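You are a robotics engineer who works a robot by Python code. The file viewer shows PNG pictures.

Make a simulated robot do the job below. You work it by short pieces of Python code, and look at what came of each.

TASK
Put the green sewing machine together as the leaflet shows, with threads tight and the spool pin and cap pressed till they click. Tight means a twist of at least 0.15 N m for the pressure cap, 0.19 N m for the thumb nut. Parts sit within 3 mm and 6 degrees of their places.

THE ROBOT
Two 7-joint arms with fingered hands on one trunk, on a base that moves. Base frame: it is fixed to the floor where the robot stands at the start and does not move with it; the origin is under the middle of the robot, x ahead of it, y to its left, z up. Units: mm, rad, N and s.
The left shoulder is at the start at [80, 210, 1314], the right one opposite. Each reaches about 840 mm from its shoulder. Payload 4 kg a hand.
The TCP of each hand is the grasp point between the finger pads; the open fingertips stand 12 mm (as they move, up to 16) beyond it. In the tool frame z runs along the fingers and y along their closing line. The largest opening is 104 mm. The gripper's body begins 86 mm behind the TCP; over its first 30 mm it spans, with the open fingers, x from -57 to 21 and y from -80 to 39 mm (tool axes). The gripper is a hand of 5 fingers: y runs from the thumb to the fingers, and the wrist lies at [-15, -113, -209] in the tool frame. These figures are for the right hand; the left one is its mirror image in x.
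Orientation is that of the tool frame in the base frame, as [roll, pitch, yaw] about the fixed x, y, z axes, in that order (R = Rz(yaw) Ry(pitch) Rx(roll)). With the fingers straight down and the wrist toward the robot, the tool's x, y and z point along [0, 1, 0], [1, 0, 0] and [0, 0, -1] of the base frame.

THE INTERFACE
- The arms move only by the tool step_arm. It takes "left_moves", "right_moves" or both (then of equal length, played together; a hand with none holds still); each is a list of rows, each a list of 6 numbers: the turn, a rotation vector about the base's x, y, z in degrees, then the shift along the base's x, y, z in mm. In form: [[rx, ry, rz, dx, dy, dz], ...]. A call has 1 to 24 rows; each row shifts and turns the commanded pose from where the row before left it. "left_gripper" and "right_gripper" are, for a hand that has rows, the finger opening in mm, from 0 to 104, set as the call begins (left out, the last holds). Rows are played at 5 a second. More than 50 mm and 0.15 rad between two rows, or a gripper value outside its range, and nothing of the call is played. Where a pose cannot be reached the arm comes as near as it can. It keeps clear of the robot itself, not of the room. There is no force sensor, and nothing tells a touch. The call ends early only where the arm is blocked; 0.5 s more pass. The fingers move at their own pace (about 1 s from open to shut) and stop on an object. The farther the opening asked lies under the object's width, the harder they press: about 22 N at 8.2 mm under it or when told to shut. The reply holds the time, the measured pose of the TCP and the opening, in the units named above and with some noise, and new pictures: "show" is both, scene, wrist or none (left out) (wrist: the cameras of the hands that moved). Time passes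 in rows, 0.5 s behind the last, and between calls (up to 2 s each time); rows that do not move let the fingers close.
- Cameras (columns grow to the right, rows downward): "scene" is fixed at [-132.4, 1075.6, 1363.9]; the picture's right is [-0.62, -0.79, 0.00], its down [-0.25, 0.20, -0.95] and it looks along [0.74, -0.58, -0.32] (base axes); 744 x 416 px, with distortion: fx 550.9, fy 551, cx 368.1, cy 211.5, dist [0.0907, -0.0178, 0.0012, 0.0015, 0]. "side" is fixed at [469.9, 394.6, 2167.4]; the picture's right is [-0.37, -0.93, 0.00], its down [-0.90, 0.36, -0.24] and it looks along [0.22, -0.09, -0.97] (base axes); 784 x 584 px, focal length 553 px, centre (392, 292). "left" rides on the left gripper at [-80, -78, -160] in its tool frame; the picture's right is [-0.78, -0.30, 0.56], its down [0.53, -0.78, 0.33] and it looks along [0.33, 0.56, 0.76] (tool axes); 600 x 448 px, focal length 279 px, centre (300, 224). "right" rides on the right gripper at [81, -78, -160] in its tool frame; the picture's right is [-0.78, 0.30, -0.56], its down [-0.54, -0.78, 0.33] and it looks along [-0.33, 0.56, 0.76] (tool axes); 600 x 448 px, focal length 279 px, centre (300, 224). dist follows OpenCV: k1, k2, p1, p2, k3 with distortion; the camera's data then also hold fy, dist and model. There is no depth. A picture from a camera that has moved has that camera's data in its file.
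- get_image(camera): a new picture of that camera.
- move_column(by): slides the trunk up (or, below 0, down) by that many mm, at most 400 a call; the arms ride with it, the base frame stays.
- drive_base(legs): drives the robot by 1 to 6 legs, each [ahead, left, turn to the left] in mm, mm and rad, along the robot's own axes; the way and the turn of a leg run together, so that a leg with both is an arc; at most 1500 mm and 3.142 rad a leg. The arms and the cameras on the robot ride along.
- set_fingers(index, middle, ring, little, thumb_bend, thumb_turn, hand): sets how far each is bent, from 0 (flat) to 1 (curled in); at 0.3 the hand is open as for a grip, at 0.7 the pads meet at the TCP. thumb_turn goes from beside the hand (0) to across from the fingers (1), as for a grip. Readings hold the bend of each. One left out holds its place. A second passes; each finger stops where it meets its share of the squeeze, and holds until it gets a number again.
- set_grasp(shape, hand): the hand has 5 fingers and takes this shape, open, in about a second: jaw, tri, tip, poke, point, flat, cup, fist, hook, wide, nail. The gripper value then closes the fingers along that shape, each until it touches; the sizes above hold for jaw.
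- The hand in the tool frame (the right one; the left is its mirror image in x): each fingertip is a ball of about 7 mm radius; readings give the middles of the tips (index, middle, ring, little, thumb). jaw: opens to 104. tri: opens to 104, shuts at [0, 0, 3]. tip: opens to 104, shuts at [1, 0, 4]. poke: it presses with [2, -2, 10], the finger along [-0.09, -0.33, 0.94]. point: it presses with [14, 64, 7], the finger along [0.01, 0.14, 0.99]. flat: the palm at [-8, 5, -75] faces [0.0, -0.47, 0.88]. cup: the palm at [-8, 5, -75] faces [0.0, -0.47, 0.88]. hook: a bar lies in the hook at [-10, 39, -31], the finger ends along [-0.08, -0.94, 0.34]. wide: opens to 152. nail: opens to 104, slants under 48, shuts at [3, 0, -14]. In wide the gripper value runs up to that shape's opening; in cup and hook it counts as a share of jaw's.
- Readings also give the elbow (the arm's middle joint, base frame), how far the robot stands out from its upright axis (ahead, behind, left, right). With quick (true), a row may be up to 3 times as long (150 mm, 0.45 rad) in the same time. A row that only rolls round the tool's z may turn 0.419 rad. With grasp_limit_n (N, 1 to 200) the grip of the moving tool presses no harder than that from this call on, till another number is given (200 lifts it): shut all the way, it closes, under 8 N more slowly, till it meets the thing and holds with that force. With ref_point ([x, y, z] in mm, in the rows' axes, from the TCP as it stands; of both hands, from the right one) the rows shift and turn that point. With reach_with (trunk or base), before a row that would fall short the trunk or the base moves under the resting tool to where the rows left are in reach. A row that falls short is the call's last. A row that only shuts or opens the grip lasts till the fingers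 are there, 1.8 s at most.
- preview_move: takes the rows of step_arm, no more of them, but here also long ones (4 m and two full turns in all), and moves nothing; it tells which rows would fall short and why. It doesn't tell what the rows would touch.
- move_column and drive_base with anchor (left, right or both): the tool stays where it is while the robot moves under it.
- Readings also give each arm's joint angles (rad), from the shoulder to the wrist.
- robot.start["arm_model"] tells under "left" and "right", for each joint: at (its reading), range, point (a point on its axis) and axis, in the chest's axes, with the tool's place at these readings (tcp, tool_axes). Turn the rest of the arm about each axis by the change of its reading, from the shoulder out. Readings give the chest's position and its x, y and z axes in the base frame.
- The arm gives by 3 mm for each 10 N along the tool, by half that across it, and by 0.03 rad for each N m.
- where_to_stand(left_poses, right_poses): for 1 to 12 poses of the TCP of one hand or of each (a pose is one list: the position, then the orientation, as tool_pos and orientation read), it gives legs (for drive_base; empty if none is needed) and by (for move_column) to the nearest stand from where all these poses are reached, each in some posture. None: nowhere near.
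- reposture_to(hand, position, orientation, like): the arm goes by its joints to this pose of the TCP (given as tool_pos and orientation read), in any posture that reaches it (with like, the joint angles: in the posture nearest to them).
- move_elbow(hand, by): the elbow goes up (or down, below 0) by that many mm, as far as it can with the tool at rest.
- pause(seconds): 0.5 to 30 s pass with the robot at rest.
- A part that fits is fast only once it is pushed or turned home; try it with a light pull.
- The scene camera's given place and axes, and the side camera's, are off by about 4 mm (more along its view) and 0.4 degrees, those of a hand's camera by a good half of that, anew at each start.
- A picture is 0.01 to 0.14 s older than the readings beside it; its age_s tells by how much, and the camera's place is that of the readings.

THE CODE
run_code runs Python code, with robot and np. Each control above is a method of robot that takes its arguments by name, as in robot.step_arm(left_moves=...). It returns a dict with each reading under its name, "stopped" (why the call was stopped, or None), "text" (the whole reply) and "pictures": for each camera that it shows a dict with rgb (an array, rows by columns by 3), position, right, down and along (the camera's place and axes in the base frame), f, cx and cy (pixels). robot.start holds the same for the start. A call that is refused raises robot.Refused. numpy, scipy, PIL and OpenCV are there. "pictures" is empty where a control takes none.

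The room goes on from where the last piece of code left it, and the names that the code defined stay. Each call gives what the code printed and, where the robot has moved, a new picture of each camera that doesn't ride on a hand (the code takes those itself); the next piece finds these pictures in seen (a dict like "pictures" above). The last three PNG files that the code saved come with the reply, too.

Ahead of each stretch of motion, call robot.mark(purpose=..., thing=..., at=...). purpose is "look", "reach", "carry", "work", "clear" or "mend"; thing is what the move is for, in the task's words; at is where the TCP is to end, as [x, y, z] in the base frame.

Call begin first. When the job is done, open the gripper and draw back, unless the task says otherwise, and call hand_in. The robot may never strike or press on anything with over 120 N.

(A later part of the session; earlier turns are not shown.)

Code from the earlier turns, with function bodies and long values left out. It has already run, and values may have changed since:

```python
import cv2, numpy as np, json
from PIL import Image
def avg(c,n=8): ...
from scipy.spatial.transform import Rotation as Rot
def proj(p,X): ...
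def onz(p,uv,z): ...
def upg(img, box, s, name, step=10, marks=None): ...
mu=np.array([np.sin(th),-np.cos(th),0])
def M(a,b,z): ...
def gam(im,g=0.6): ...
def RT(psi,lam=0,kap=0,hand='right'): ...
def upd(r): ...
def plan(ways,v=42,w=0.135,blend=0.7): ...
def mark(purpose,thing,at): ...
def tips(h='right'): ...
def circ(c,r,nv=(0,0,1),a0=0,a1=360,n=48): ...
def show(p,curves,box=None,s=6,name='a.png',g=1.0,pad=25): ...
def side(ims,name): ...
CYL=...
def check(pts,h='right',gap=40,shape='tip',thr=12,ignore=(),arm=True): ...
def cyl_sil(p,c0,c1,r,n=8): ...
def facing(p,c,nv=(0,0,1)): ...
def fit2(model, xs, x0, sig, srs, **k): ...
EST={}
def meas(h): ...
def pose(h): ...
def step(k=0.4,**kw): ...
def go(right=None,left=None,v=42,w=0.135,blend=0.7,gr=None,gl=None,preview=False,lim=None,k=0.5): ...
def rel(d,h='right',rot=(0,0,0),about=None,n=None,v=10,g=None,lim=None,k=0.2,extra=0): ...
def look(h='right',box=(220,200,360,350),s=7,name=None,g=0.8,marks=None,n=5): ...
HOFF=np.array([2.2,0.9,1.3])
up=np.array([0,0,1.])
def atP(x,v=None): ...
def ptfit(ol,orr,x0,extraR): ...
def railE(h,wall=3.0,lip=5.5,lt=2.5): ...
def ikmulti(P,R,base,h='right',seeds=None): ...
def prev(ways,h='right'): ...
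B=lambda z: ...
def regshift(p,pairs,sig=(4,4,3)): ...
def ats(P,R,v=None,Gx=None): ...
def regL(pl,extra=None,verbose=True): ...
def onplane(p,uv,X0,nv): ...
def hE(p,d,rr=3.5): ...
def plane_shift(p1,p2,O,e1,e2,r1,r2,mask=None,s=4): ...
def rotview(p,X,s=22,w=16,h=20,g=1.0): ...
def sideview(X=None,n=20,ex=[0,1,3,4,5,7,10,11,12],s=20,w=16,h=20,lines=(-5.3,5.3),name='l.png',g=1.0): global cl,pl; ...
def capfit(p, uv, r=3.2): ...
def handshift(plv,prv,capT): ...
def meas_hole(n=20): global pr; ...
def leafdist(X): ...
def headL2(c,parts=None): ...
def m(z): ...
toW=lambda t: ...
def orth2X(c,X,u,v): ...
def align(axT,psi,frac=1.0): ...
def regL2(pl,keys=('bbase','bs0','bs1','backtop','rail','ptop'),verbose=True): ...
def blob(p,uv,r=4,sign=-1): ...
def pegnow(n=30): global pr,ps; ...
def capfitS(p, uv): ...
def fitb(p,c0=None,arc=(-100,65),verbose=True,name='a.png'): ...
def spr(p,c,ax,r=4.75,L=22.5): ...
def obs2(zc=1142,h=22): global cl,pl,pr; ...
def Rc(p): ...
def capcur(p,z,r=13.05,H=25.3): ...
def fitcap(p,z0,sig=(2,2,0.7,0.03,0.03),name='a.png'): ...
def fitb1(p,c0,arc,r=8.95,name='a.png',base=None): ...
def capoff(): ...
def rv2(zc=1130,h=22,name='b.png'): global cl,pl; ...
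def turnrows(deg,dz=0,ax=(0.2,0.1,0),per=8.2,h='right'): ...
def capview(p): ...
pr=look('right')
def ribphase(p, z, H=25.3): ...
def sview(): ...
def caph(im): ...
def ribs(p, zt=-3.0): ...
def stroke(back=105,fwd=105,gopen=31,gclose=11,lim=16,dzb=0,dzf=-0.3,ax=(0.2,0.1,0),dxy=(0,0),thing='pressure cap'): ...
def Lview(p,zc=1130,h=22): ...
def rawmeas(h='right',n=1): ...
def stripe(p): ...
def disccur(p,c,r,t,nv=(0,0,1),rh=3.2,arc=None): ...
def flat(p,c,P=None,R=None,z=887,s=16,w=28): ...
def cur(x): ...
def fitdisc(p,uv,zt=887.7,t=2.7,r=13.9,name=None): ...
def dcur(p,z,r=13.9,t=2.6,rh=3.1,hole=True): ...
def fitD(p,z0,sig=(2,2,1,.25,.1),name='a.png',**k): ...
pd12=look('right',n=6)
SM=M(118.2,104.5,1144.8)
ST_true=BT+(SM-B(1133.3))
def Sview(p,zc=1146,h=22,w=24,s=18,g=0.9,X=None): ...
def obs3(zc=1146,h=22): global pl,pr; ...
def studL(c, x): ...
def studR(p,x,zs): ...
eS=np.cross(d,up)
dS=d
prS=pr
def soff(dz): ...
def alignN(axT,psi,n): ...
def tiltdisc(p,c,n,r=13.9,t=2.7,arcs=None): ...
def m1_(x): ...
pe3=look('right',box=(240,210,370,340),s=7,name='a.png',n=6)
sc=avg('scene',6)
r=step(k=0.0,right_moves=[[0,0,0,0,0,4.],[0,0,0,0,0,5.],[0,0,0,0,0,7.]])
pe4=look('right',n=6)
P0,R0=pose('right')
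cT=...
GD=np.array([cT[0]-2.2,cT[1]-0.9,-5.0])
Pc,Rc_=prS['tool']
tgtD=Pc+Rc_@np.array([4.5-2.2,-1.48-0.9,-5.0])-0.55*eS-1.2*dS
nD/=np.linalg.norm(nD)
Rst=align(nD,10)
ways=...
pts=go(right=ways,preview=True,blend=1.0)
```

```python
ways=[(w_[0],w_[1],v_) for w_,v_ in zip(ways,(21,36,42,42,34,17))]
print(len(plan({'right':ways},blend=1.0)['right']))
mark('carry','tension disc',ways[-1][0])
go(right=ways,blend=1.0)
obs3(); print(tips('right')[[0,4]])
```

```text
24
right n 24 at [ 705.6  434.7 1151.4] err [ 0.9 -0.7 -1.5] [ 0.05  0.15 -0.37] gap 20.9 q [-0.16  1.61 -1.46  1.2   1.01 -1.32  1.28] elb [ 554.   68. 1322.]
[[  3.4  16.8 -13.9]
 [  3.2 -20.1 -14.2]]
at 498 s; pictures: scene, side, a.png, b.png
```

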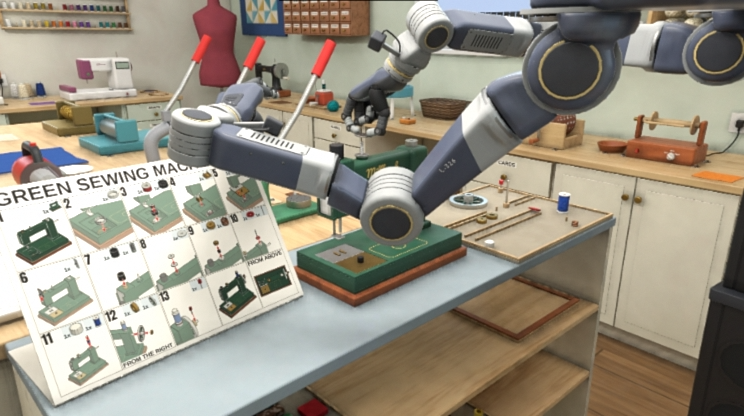

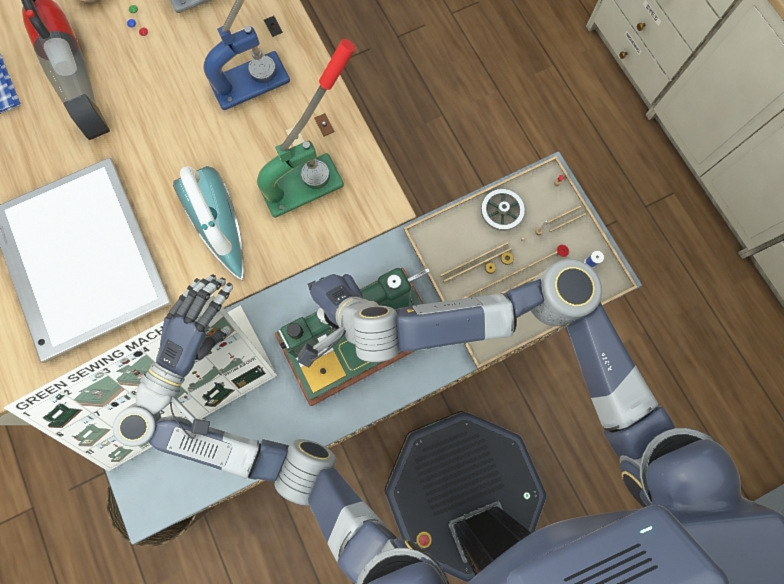

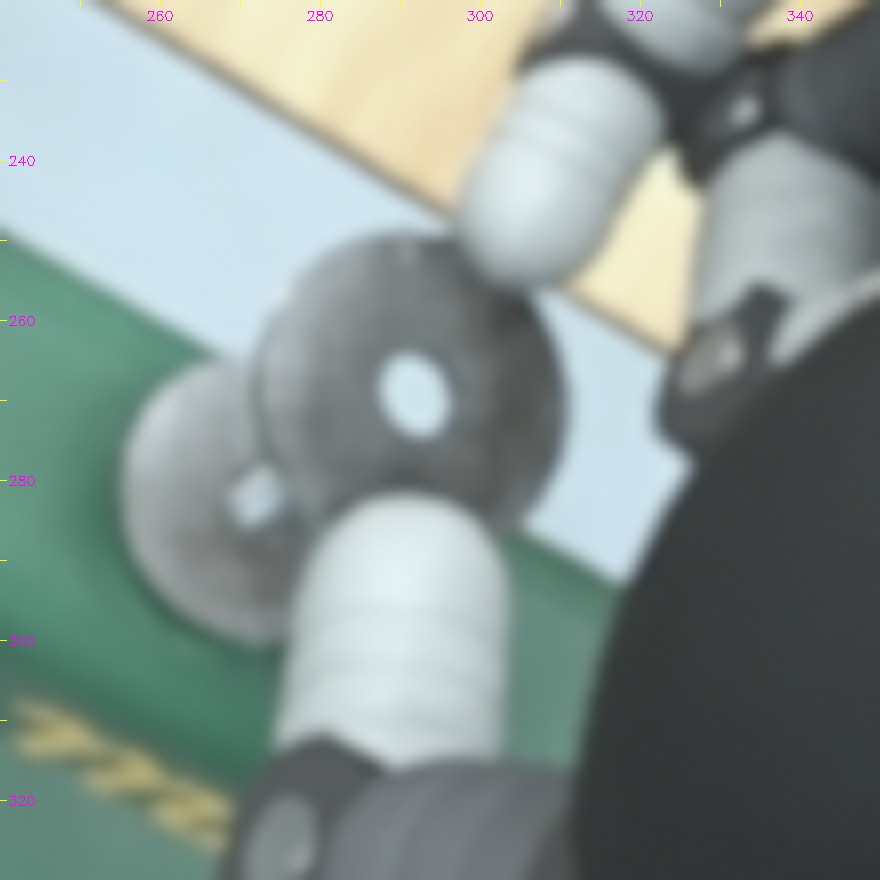

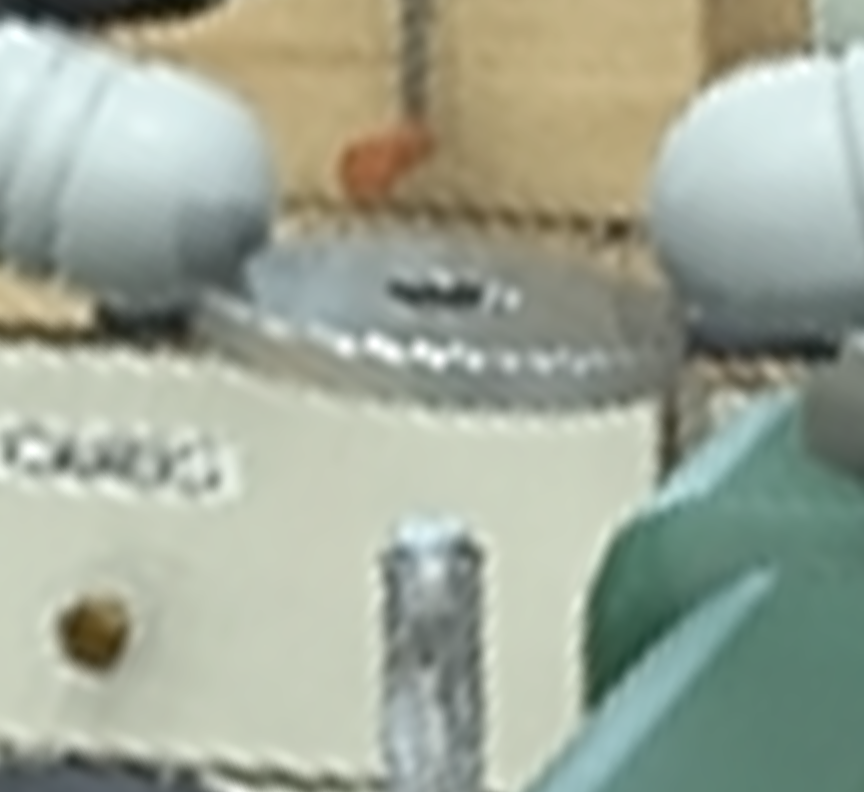

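```python
P_,R_=pr['tool']; hc=blob(pr,(292,269.5),r=7,sign=1); dc=onplane(pr,hc,P_+R_@np.array([6,0,-6.3]),R_[:,2]); dT_=R_.T@(dc-P_); print(hc,dT_)
zs=dc[2]-38.4; b0=onz(pr,(271.6,282.3),zs)
def sR(x): 
    b=np.r_[x,zs]; f=facing(pr,b); return [circ(b,2.8,(0,0,1),f-70,f+70,7)]+cyl_sil(pr,b+0.5*up,b+3*up,2.8,2)
x=fit2(lambda x:[(pr,e) for e in sR(x)],b0[:2],b0[:2],[2,2],(2,1.5,1.2)); off=dc-np.r_[x,dc[2]]; print(x,fit2.info,'lateral',off@eS,'depth',off@dS)
rotv=np.cross(-eS,-up)*4.5; print(rotv, Rot.from_rotvec(rotv,degrees=True).apply(-eS))
```

```text
[291.809 269.398] [ 7.16  -0.644 -6.3  ]
[704.334 440.424] (8, 0.09) lateral 0.6051564956628032 depth -0.8200808746957742
[-1.828  4.112  0.   ] [ 0.911  0.405 -0.078]
at 498 s; pictures: none, as the robot has not moved
```

```python
rel(-0.45*eS+0.2*dS-8.7*up,rot=rotv,about=R_@(dT_-HOFF),n=2,k=0.2)
obs3(1140,16)
```

```text
est [ 704.9  434.8 1143.5] dev [-0.7  0.1  0.3] [ 0.04 -0.2   0.32] gap 20.9
at 499 s; pictures: scene, side, a.png, b.png
```

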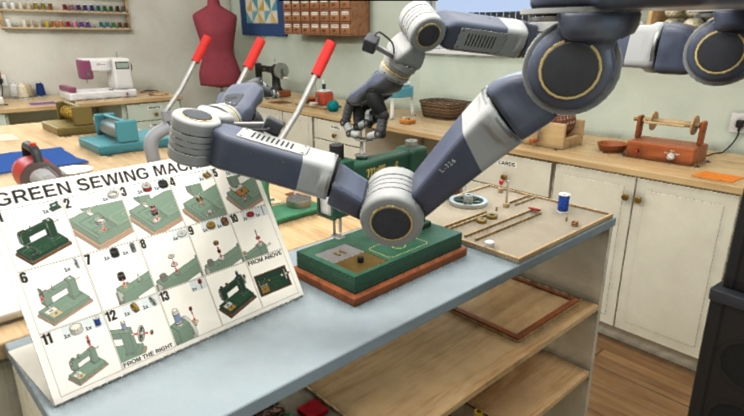

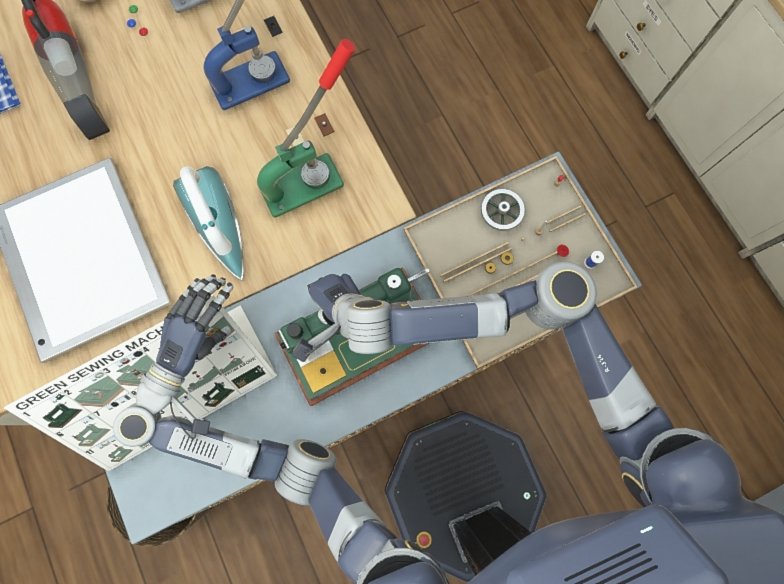

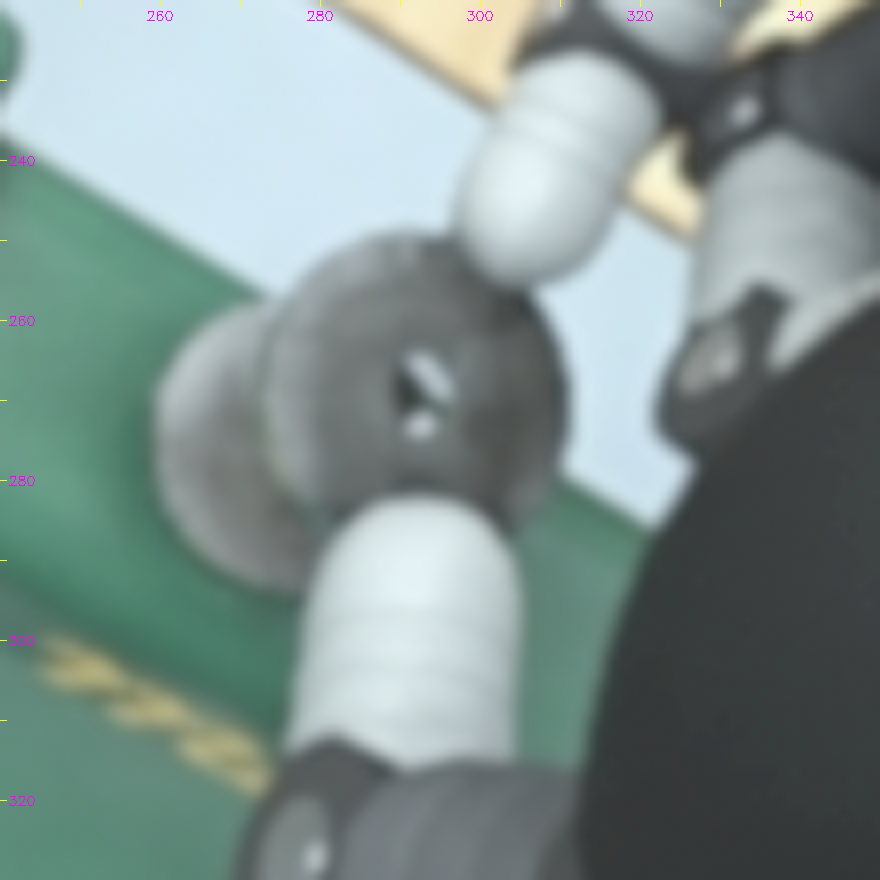

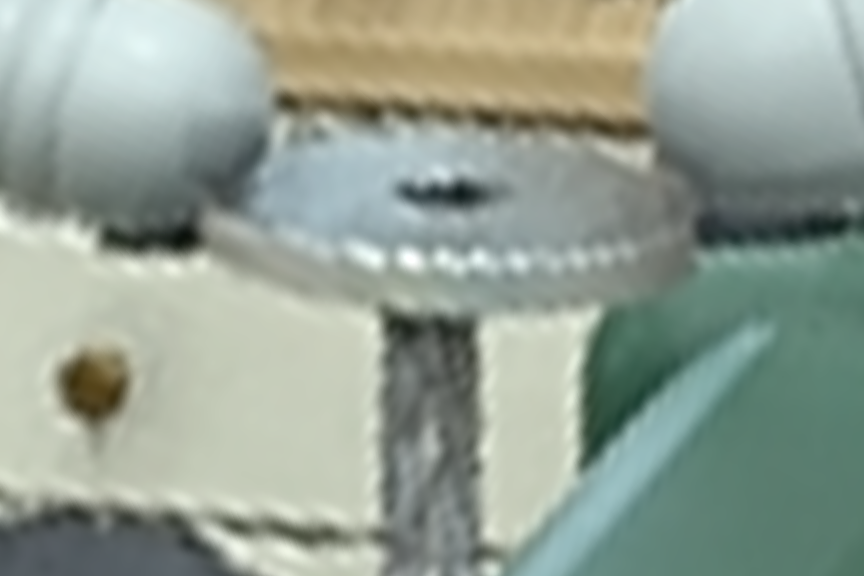

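```python
def thru(p,dT,lat,dz,deps=(-1,0,1),box=(282,260,304,280)):
    P_,R_=p['tool']; dc=P_+R_@dT; ims=[]
    for dep in deps:
        s=dc-lat*eS-dep*dS-dz*up
        ims.append(upg(gam(p['rgb'],0.8),box,22,None,marks=proj(p,np.vstack([circ(s,2.2,n=24)[0],circ(s-0.7*up,2.8,n=40)[0]]))))
    return ims
side(thru(pr,dT_,1.0,3.7),'a.png')
```

```text
at 499 s; pictures: a.png
```

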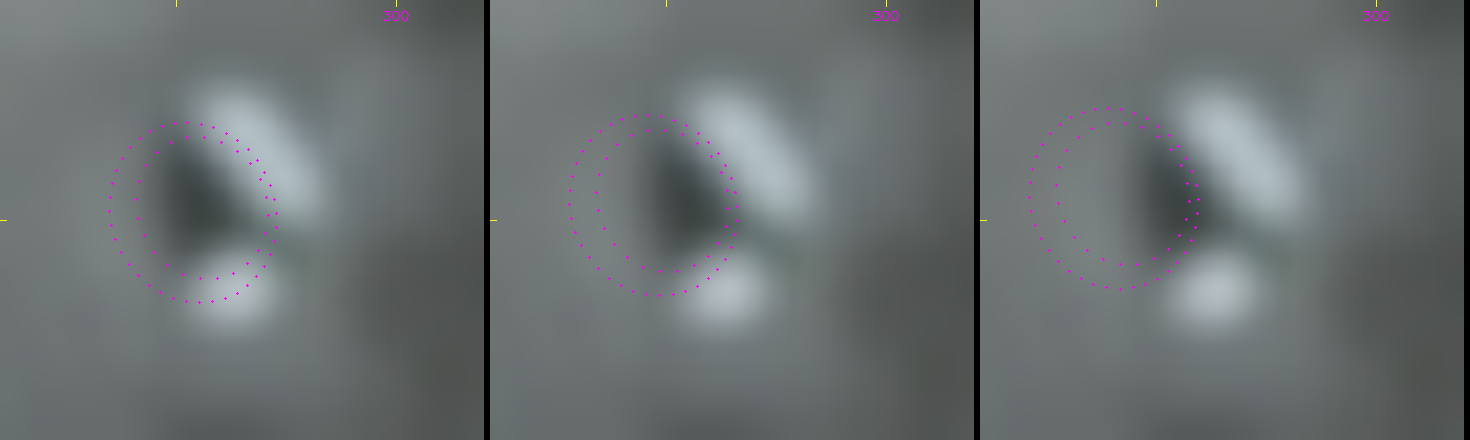

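```python
r=step(k=0.1,right_moves=[[0,0,0,*map(float,-0.9*eS-0.3*dS-0.7*up)],[0,0,0,0,0,-2.],[0,0,0,0,0,-2.3]]); print(step.dev.round(1),r['right_finger_gap'])
obs3(1140,16)
```

```text
[0.  0.6 0.6] 20.4
at 500 s; pictures: scene, side, a.png, b.png
```

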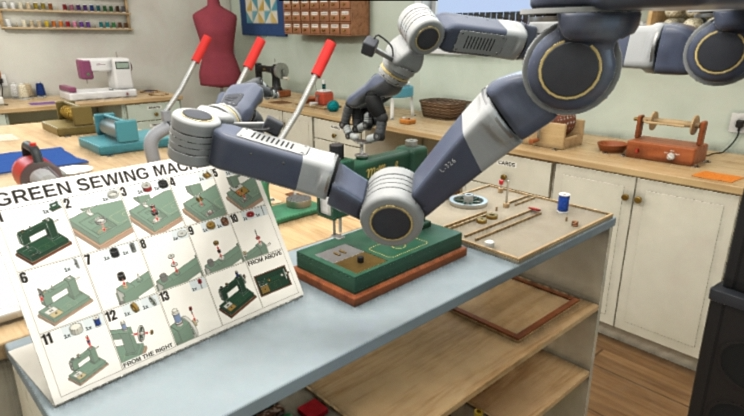

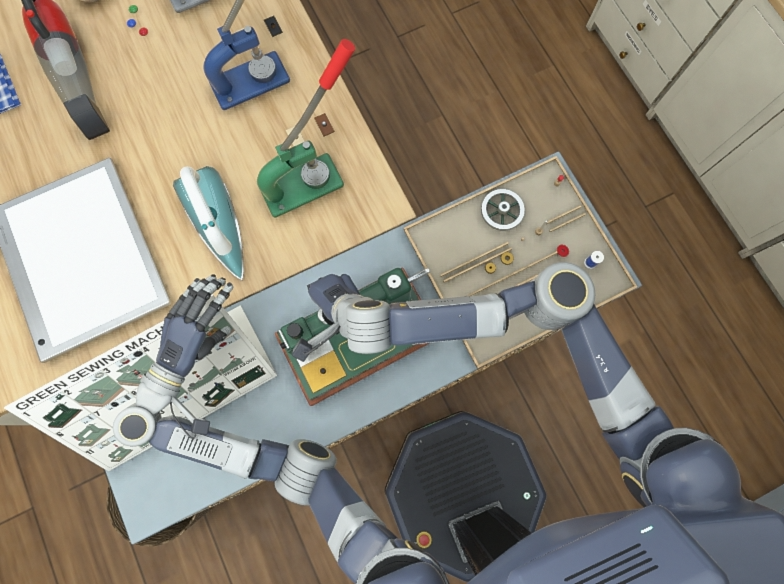

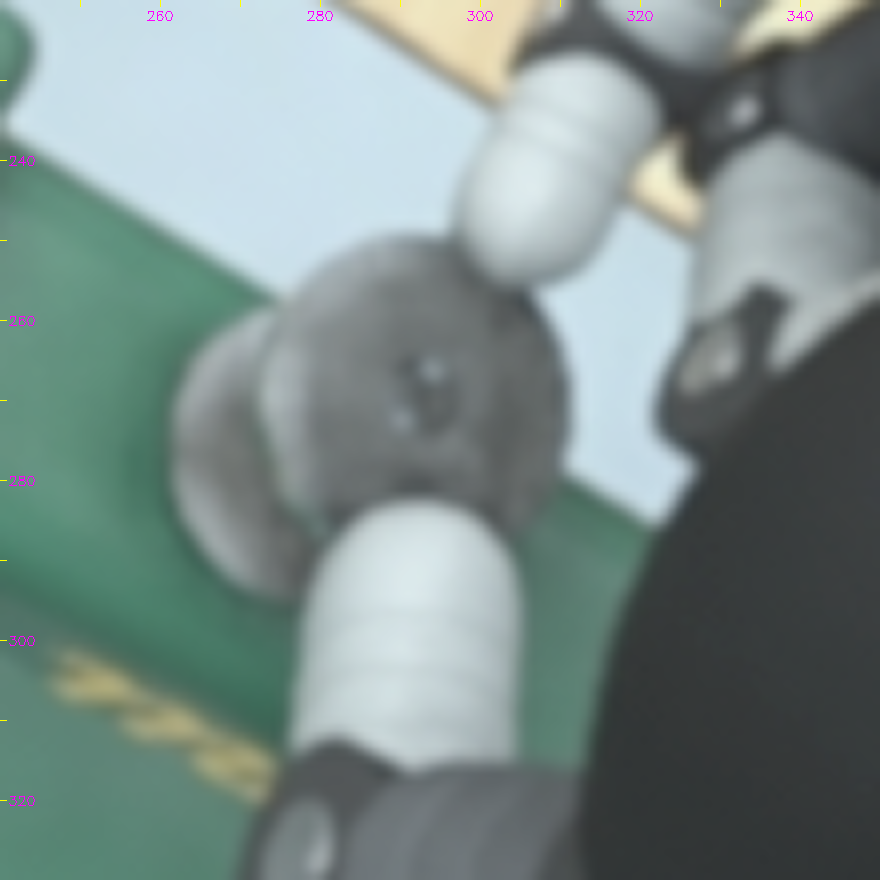

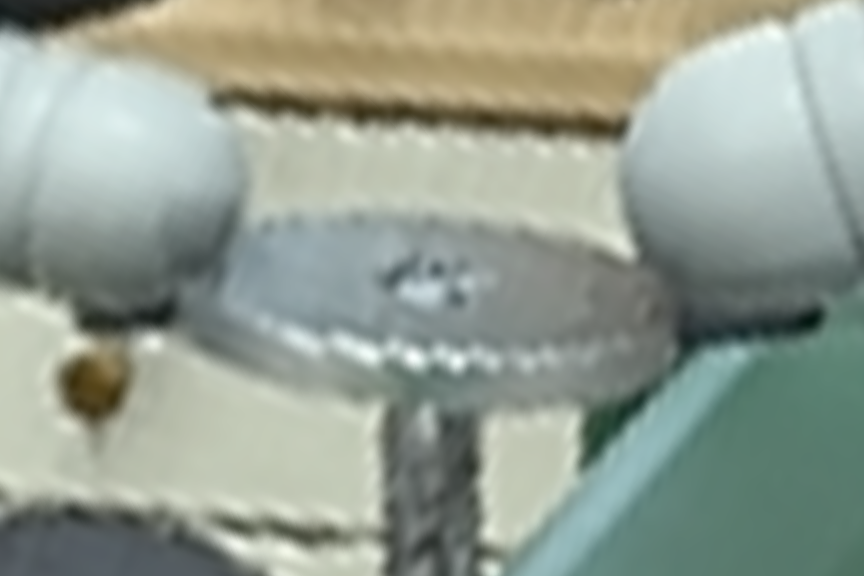

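```python
mark('carry','tension disc',pose('right')[0]-22.7*up)
e=0.8*eS/4
r=step(k=0.1,right_moves=[[0,0,0,*map(float,e+dz*up)] for dz in (-4,-7.5,-7.2,-4)]); print(step.dev.round(1),r['right_finger_gap'])
obs3(1122,22)
```

```text
[-1.1  0.5 -0.4] 20.3
at 501 s; pictures: scene, side, a.png, b.png
```

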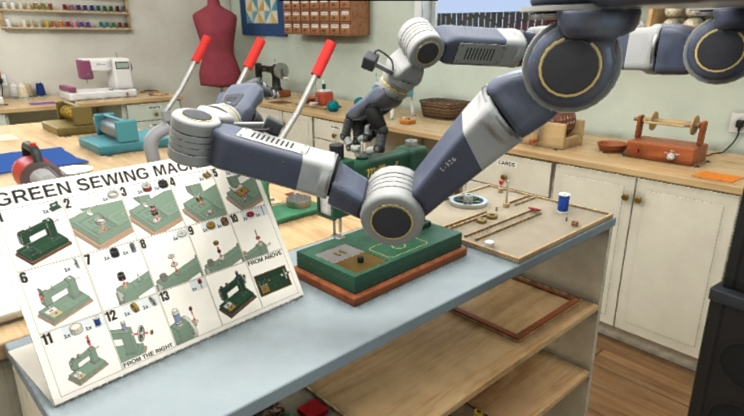

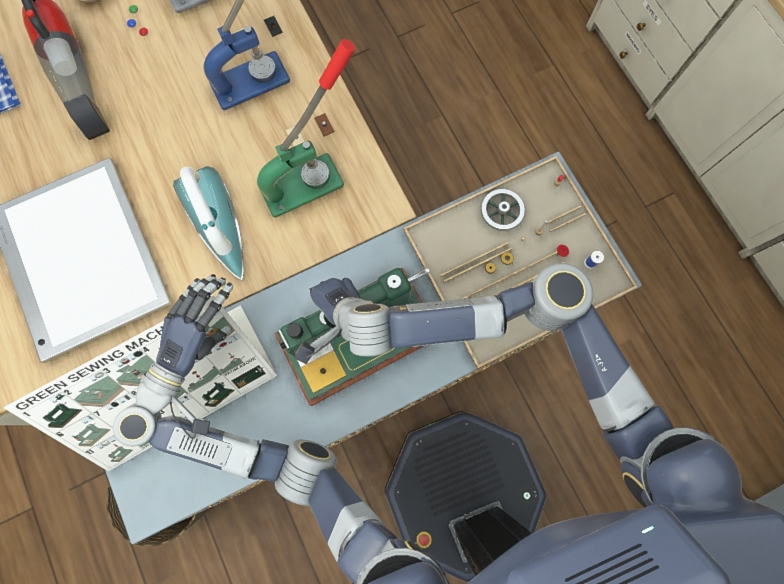

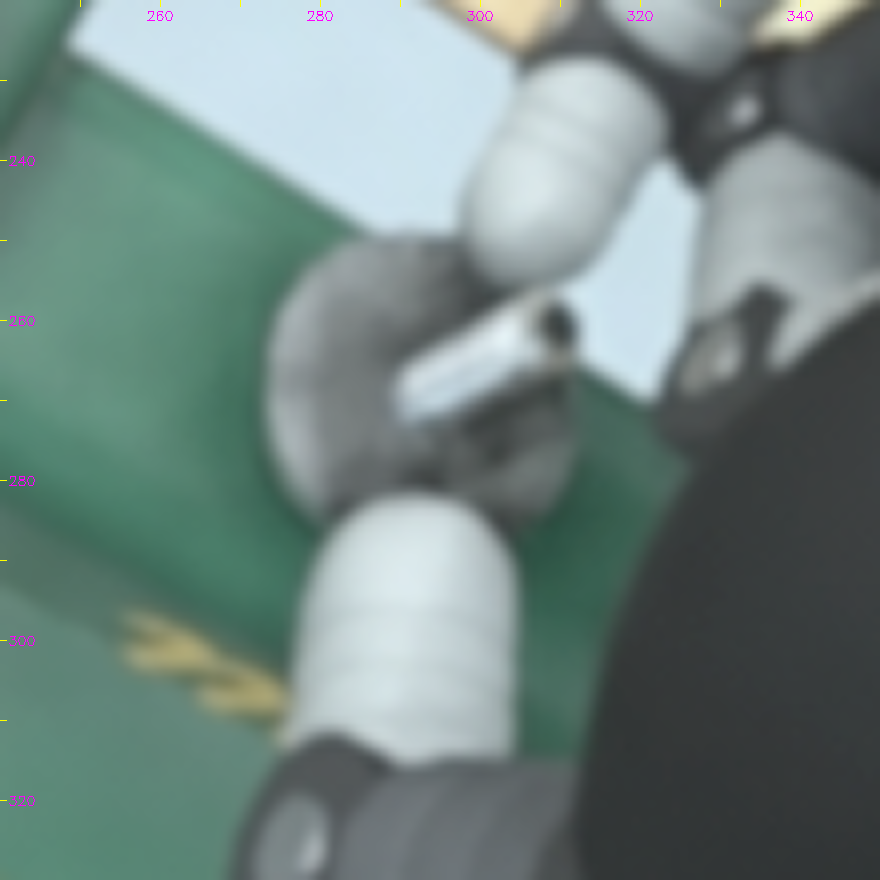

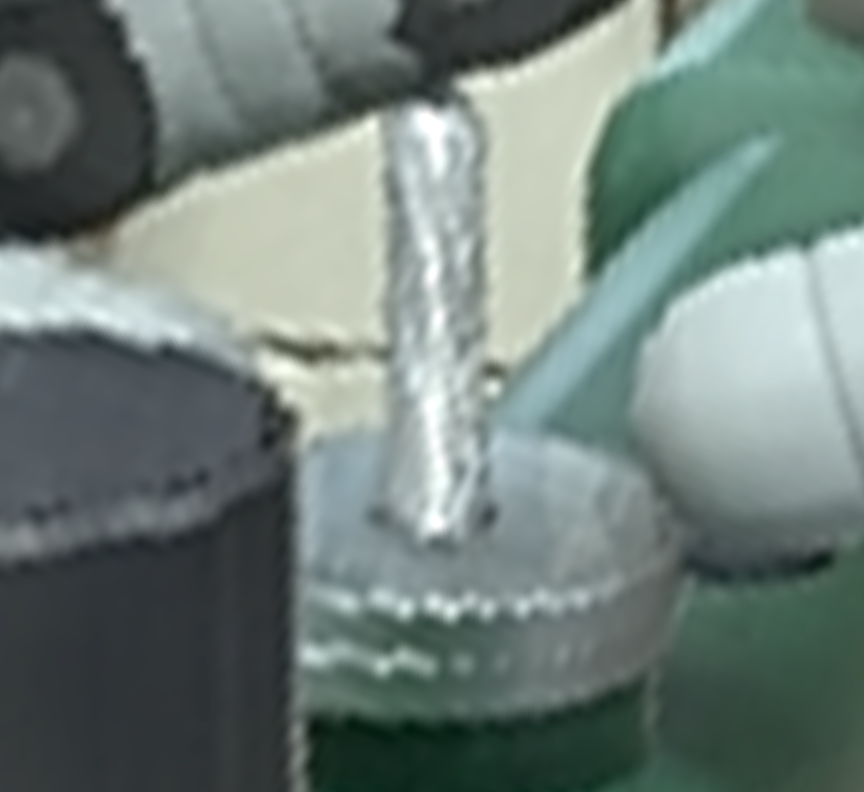

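```python
CYL.pop('disc1',None); CYL['discs']=(*SM[:2],14,1115,1121.5)
TS=np.array([567.4,-111.2,895.8]); Rt=RT(68); Gtri=np.array([2.0,1.5,5.0])
P0,R0=pose('right')
ways=[(P0+56*up+10*mu,R0,25),(M(220,45,1190),RT(22)),(M(380,10,1130),RT(42)),(np.array([568,-70,1010.]),RT(62)),ats(TS+32*up,Rt,25,Gtri)]
prev([(P0+37.5*up,R0)]+ways+[ats(TS,Rt,None,Gtri)])
pts=plan({'right':ways}); check(pts['right'][2:],'right',gap=34,shape='nail',thr=18)
```

```text
every row is in reach
right 
clear 19 ikerr 0.0 {} [ 1.56  1.08 -1.66  1.43  1.74 -1.26 -1.4 ]
at 501 s; pictures: scene, side
```

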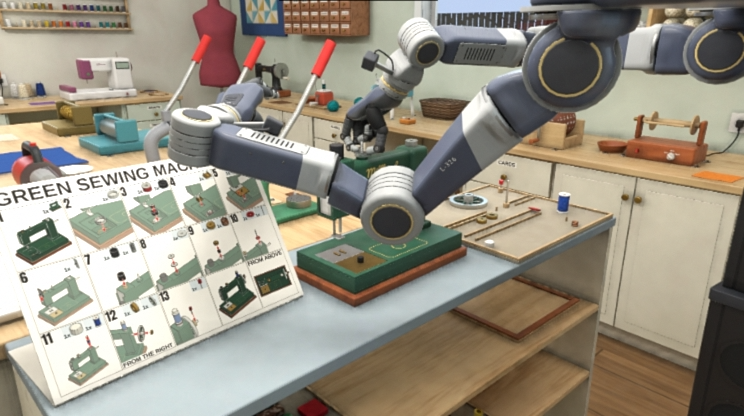

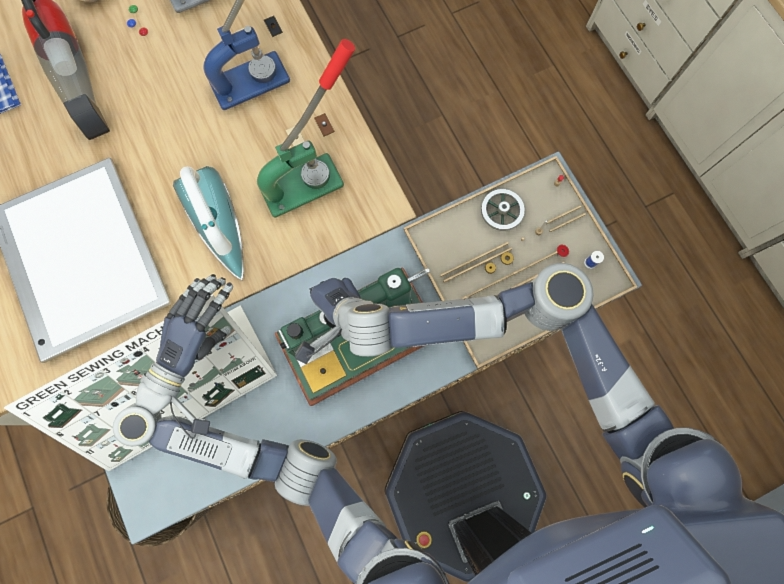

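```python
mark('clear','tension disc',P0+37.5*up)
r=step(k=0,right_moves=[[0,0,0,0,0,1.5],[0,0,0,0,0,14.],[0,0,0,0,0,22.]],right_gripper=34,grasp_limit_n=200)
pl=avg('left',6); Image.fromarray(Sview(pl,1122,22)).save('b.png')
mark('reach','tension spring',ways[-1][0])
go(right=ways)
upd(robot.set_grasp(shape='tri',hand='right'))
pt1=look('right',box=(220,230,340,340),s=8,name='a.png',n=8)
```

```text
right n 20 at [ 569.2 -112.5  932.9] err [0.5 0.9 0.1] [ 0.17 -0.12 -0.15] gap 34.6 q [ 1.56  1.07 -1.65  1.44  1.72 -1.27 -1.39] elb [ 239. -219. 1175.]
at 508 s; pictures: scene, side, b.png, a.png
```

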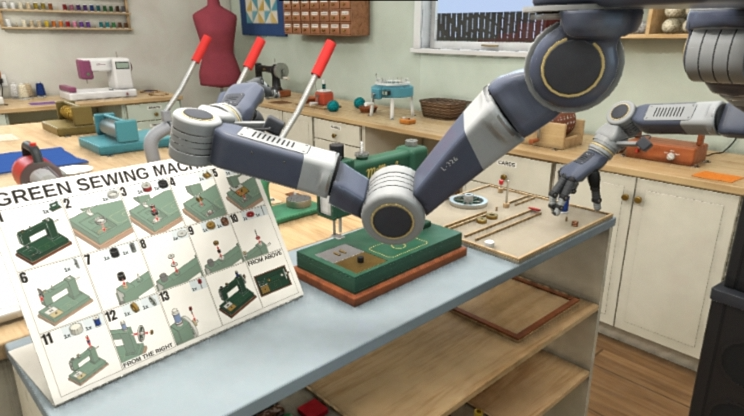

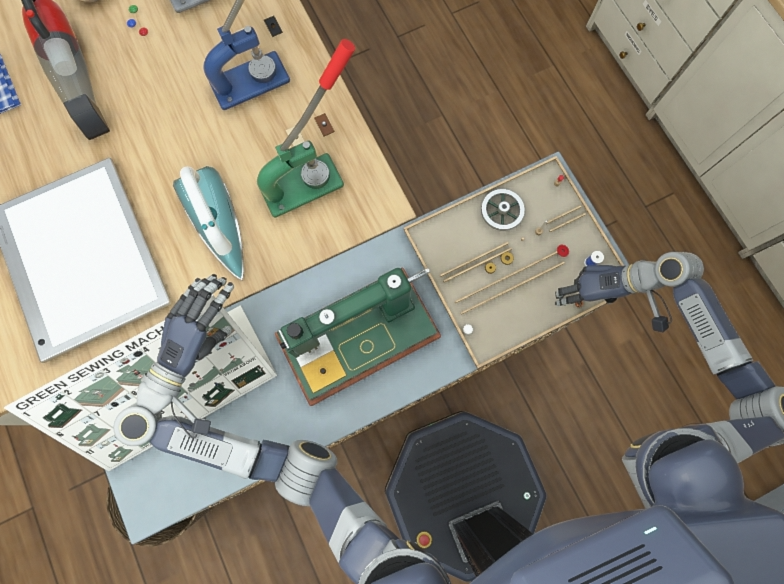

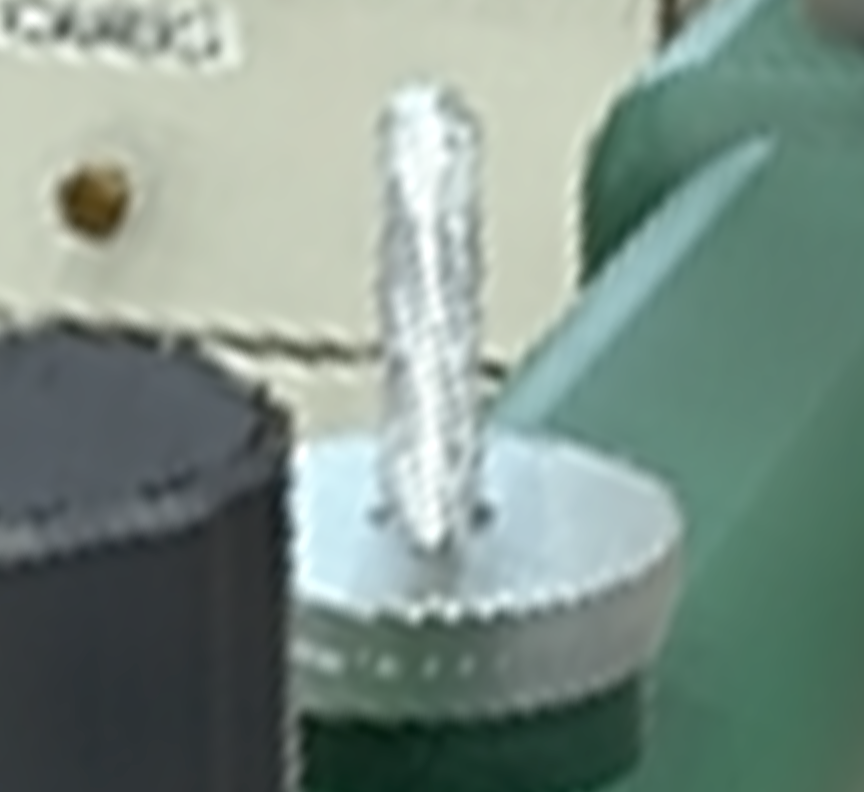

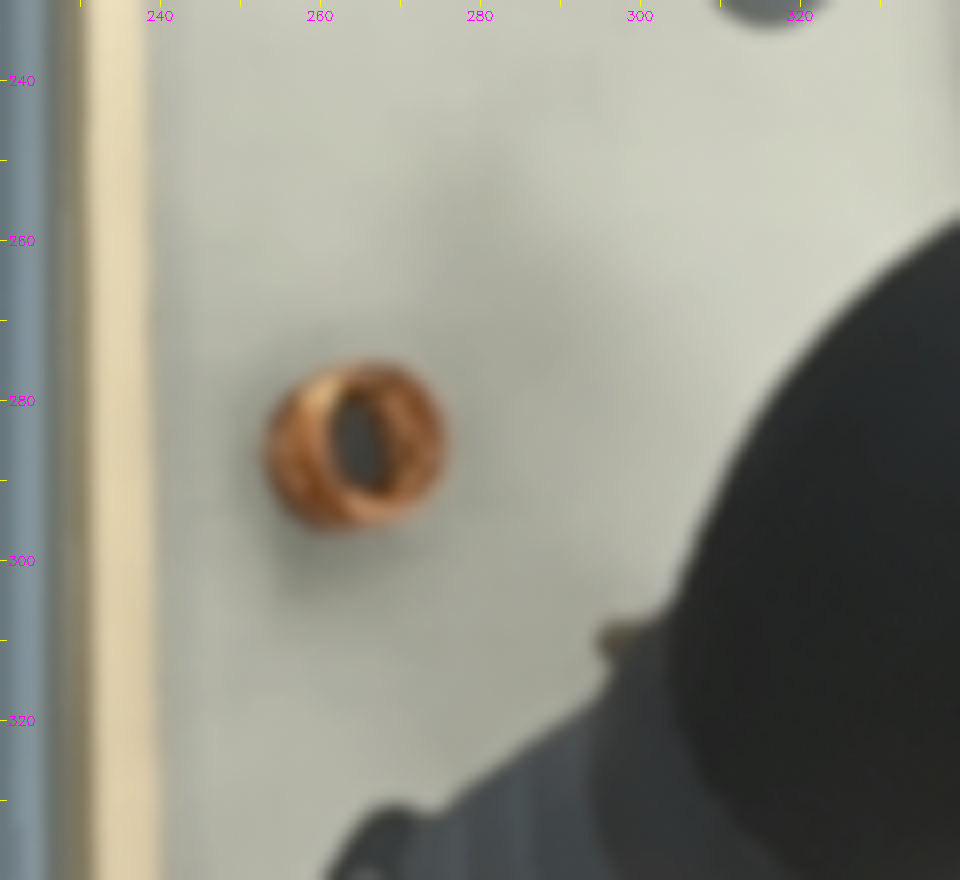

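```python
print(pose('right')[0], tips('right'))
pt2=look('right',n=10)
Image.fromarray(gam(pt2['rgb'],0.7)).resize((1200,896),Image.LANCZOS).save('a.png')
upg(gam(pt2['rgb'],0.7),(240,262,300,322),15,'b.png')
```

```text
[ 568.956 -112.914  932.857] [[  7.5  57.6   3.6]
 [ -9.3  52.    5.3]
 [-24.9  -6.7 -55. ]
 [-36.3  -7.8 -62.7]
 [  1.4 -58.    2. ]]
at 508 s; pictures: a.png, b.png
```

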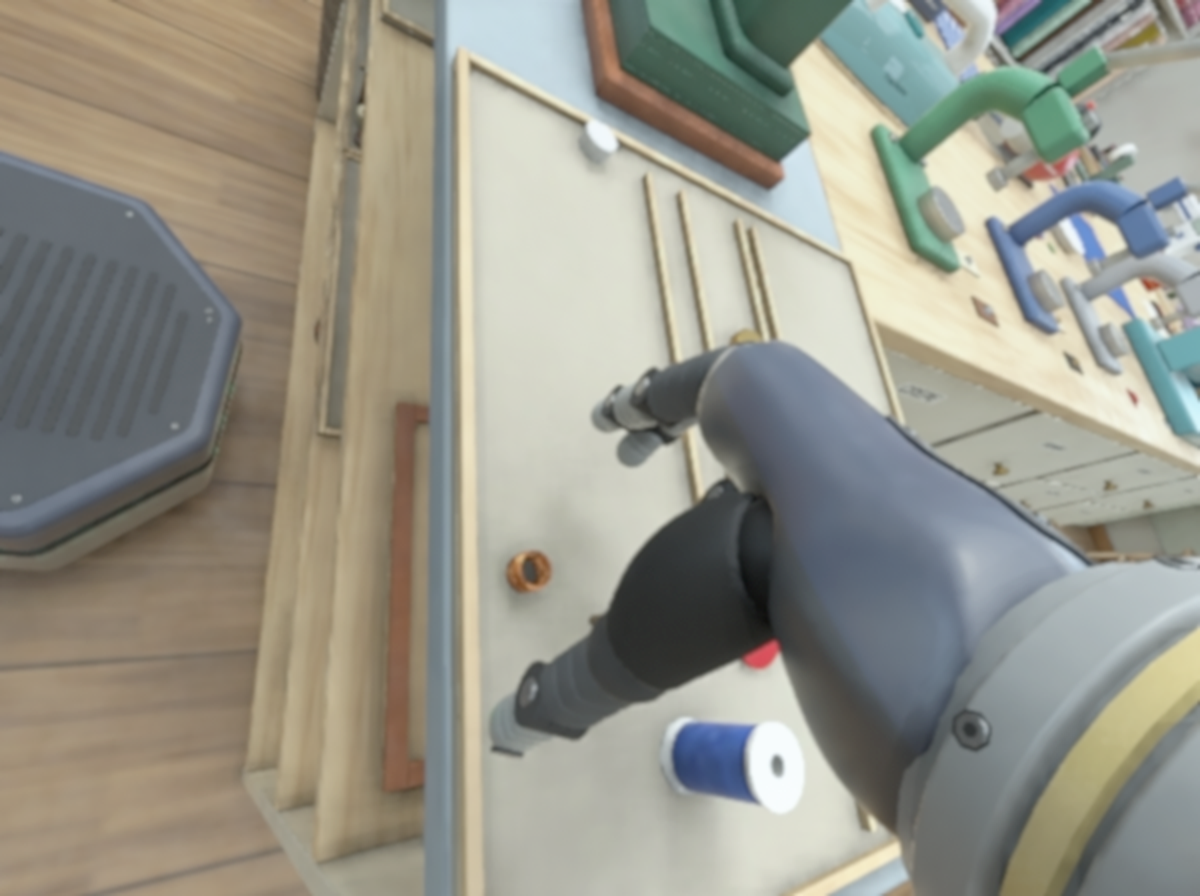

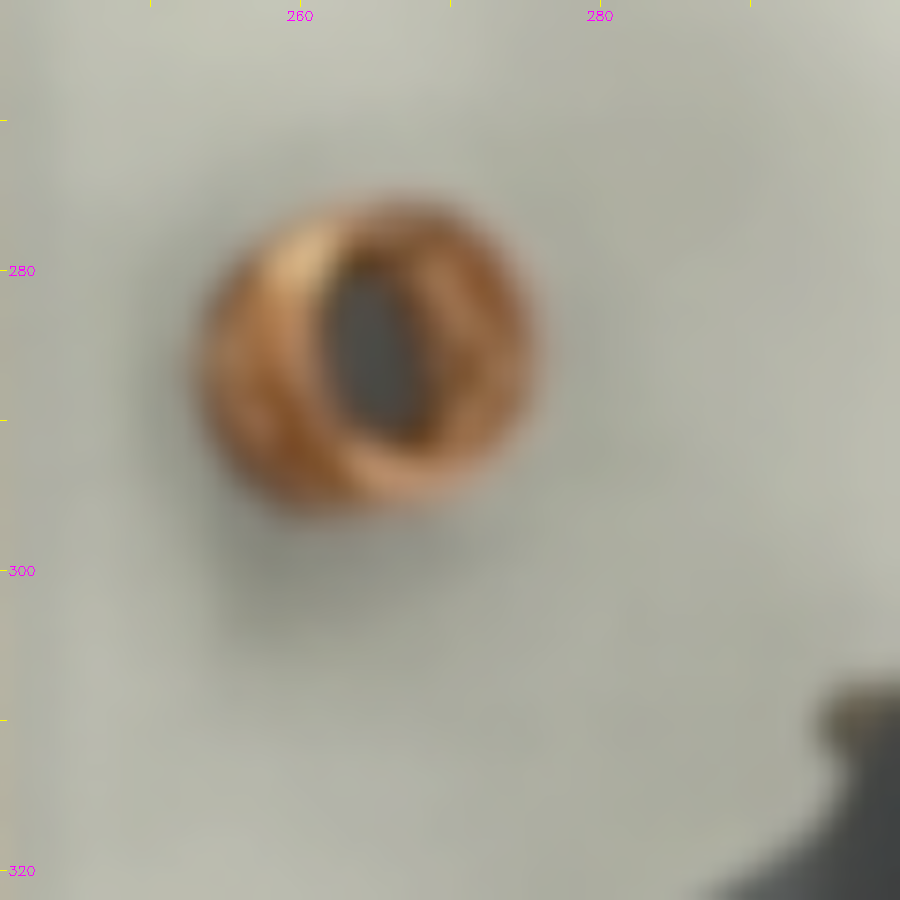

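```python
c0=onz(pt2,(267,285.3),895.8); print(c0)
def sprcur(p,x):
    c=np.array([x[0],x[1],x[2]]); f=facing(p,c); r=x[3]
    cb=np.array([x[0],x[1],886.0])
    return [circ(c-1*up,r,(0,0,1),f+100,f+260,20),circ(cb,r,(0,0,1),f-80,f+80,20)]
x=fit2(lambda x:[(pt2,e) for e in sprcur(pt2,x)],[*c0,7.4],[*c0,7.4],[2,2,1.0,0.7],(2,1.5,1.2)); print(x,fit2.info)
show(pt2,sprcur(pt2,x),box=(240,262,300,322),s=15,name='b.png',g=0.7)
print(pose('right')[0]+pose('right')[1]@Gtri)
```

```text
[ 566.436 -113.746  895.8  ]
[ 566.326 -113.448  896.957    7.476] (40, 0.08)
[ 567.672 -110.765  927.859]
at 508 s; pictures: b.png
```

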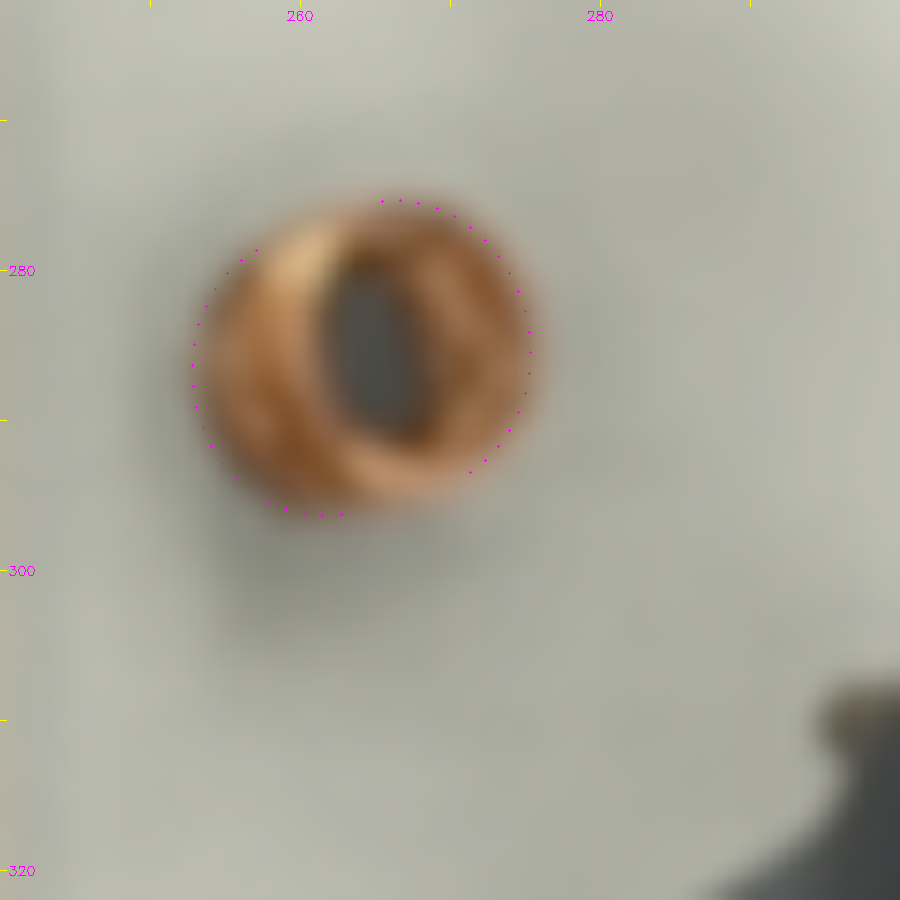

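```python
TS=np.array([566.3,-113.4,896.5]); Gts=np.array([2.0,2.2,5.0])
Rt=pose('right')[1]; Rt=RT(68)
mark('reach','copper tension spring',ats(TS,Rt,Gx=Gts)[0])
go(right=[ats(TS+13*up,Rt,6,Gts)],gr=19,k=0.3)
print(tips('right'))
pt3=look('right',n=8)
P_,R_=pt3['tool']; T=P_+(tips('right')[[0,1,4]]+HOFF)@R_.T
upg(gam(pt3['rgb'],0.7),(240,230,340,330),9,'a.png',marks=proj(pt3,np.vstack([T]+[c[0] for c in sprcur(pt3,[*TS,7.45])])))
```

```text
right n 5 at [ 566.1 -116.2  914.2] err [-1.2  0.  -0.3] [ 0.04 -0.13 -0.29] gap 21.2 q [ 1.57  1.04 -1.66  1.4   1.7  -1.26 -1.44] elb [ 232. -217. 1165.]
[[  8.7  17.    4.1]
 [ -9.1  17.7   2.8]
 [-24.9  -6.7 -55. ]
 [-36.3  -7.8 -62.7]
 [ -0.6 -19.2   2.7]]
at 509 s; pictures: scene, side, a.png
```

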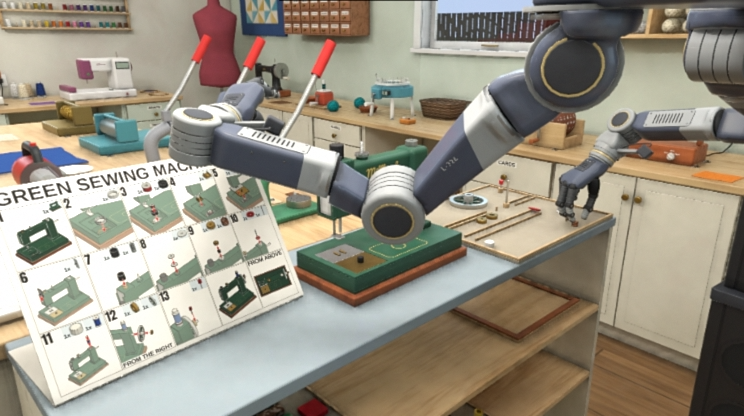

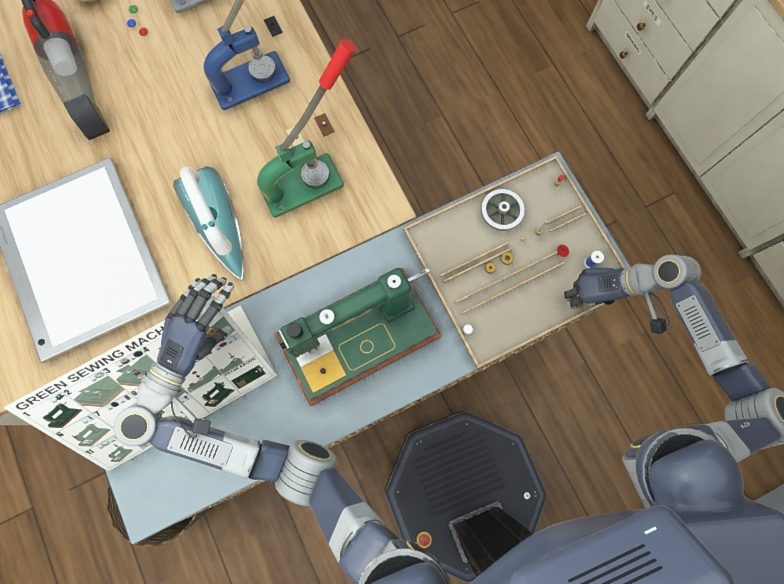

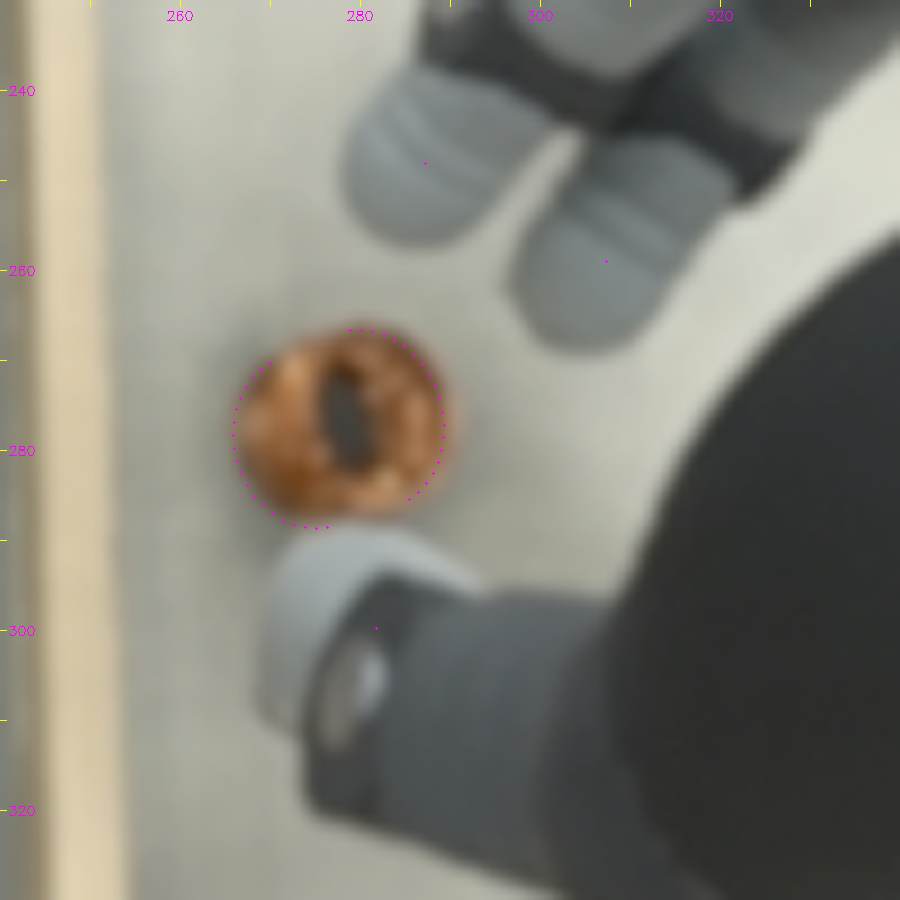

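```python
x=fit2(lambda x:[(pt3,e) for e in sprcur(pt3,x)],[*TS,7.45],[*TS,7.45],[2,2,0.7,0.3],(2,1.5,1.2)); print(x,fit2.info)
P_,R_=pose('right'); print(R_.T@(x[:3]-P_))
print(tips('right')[[0,1,4]]+HOFF)
```

```text
[ 566.233 -112.991  897.24     7.434] (40, 0.06)
[ 1.885  2.681 17.159]
[[ 10.9  17.9   5.4]
 [ -6.9  18.6   4.1]
 [  1.6 -18.3   4. ]]
at 509 s; pictures: none, as the robot has not moved
```

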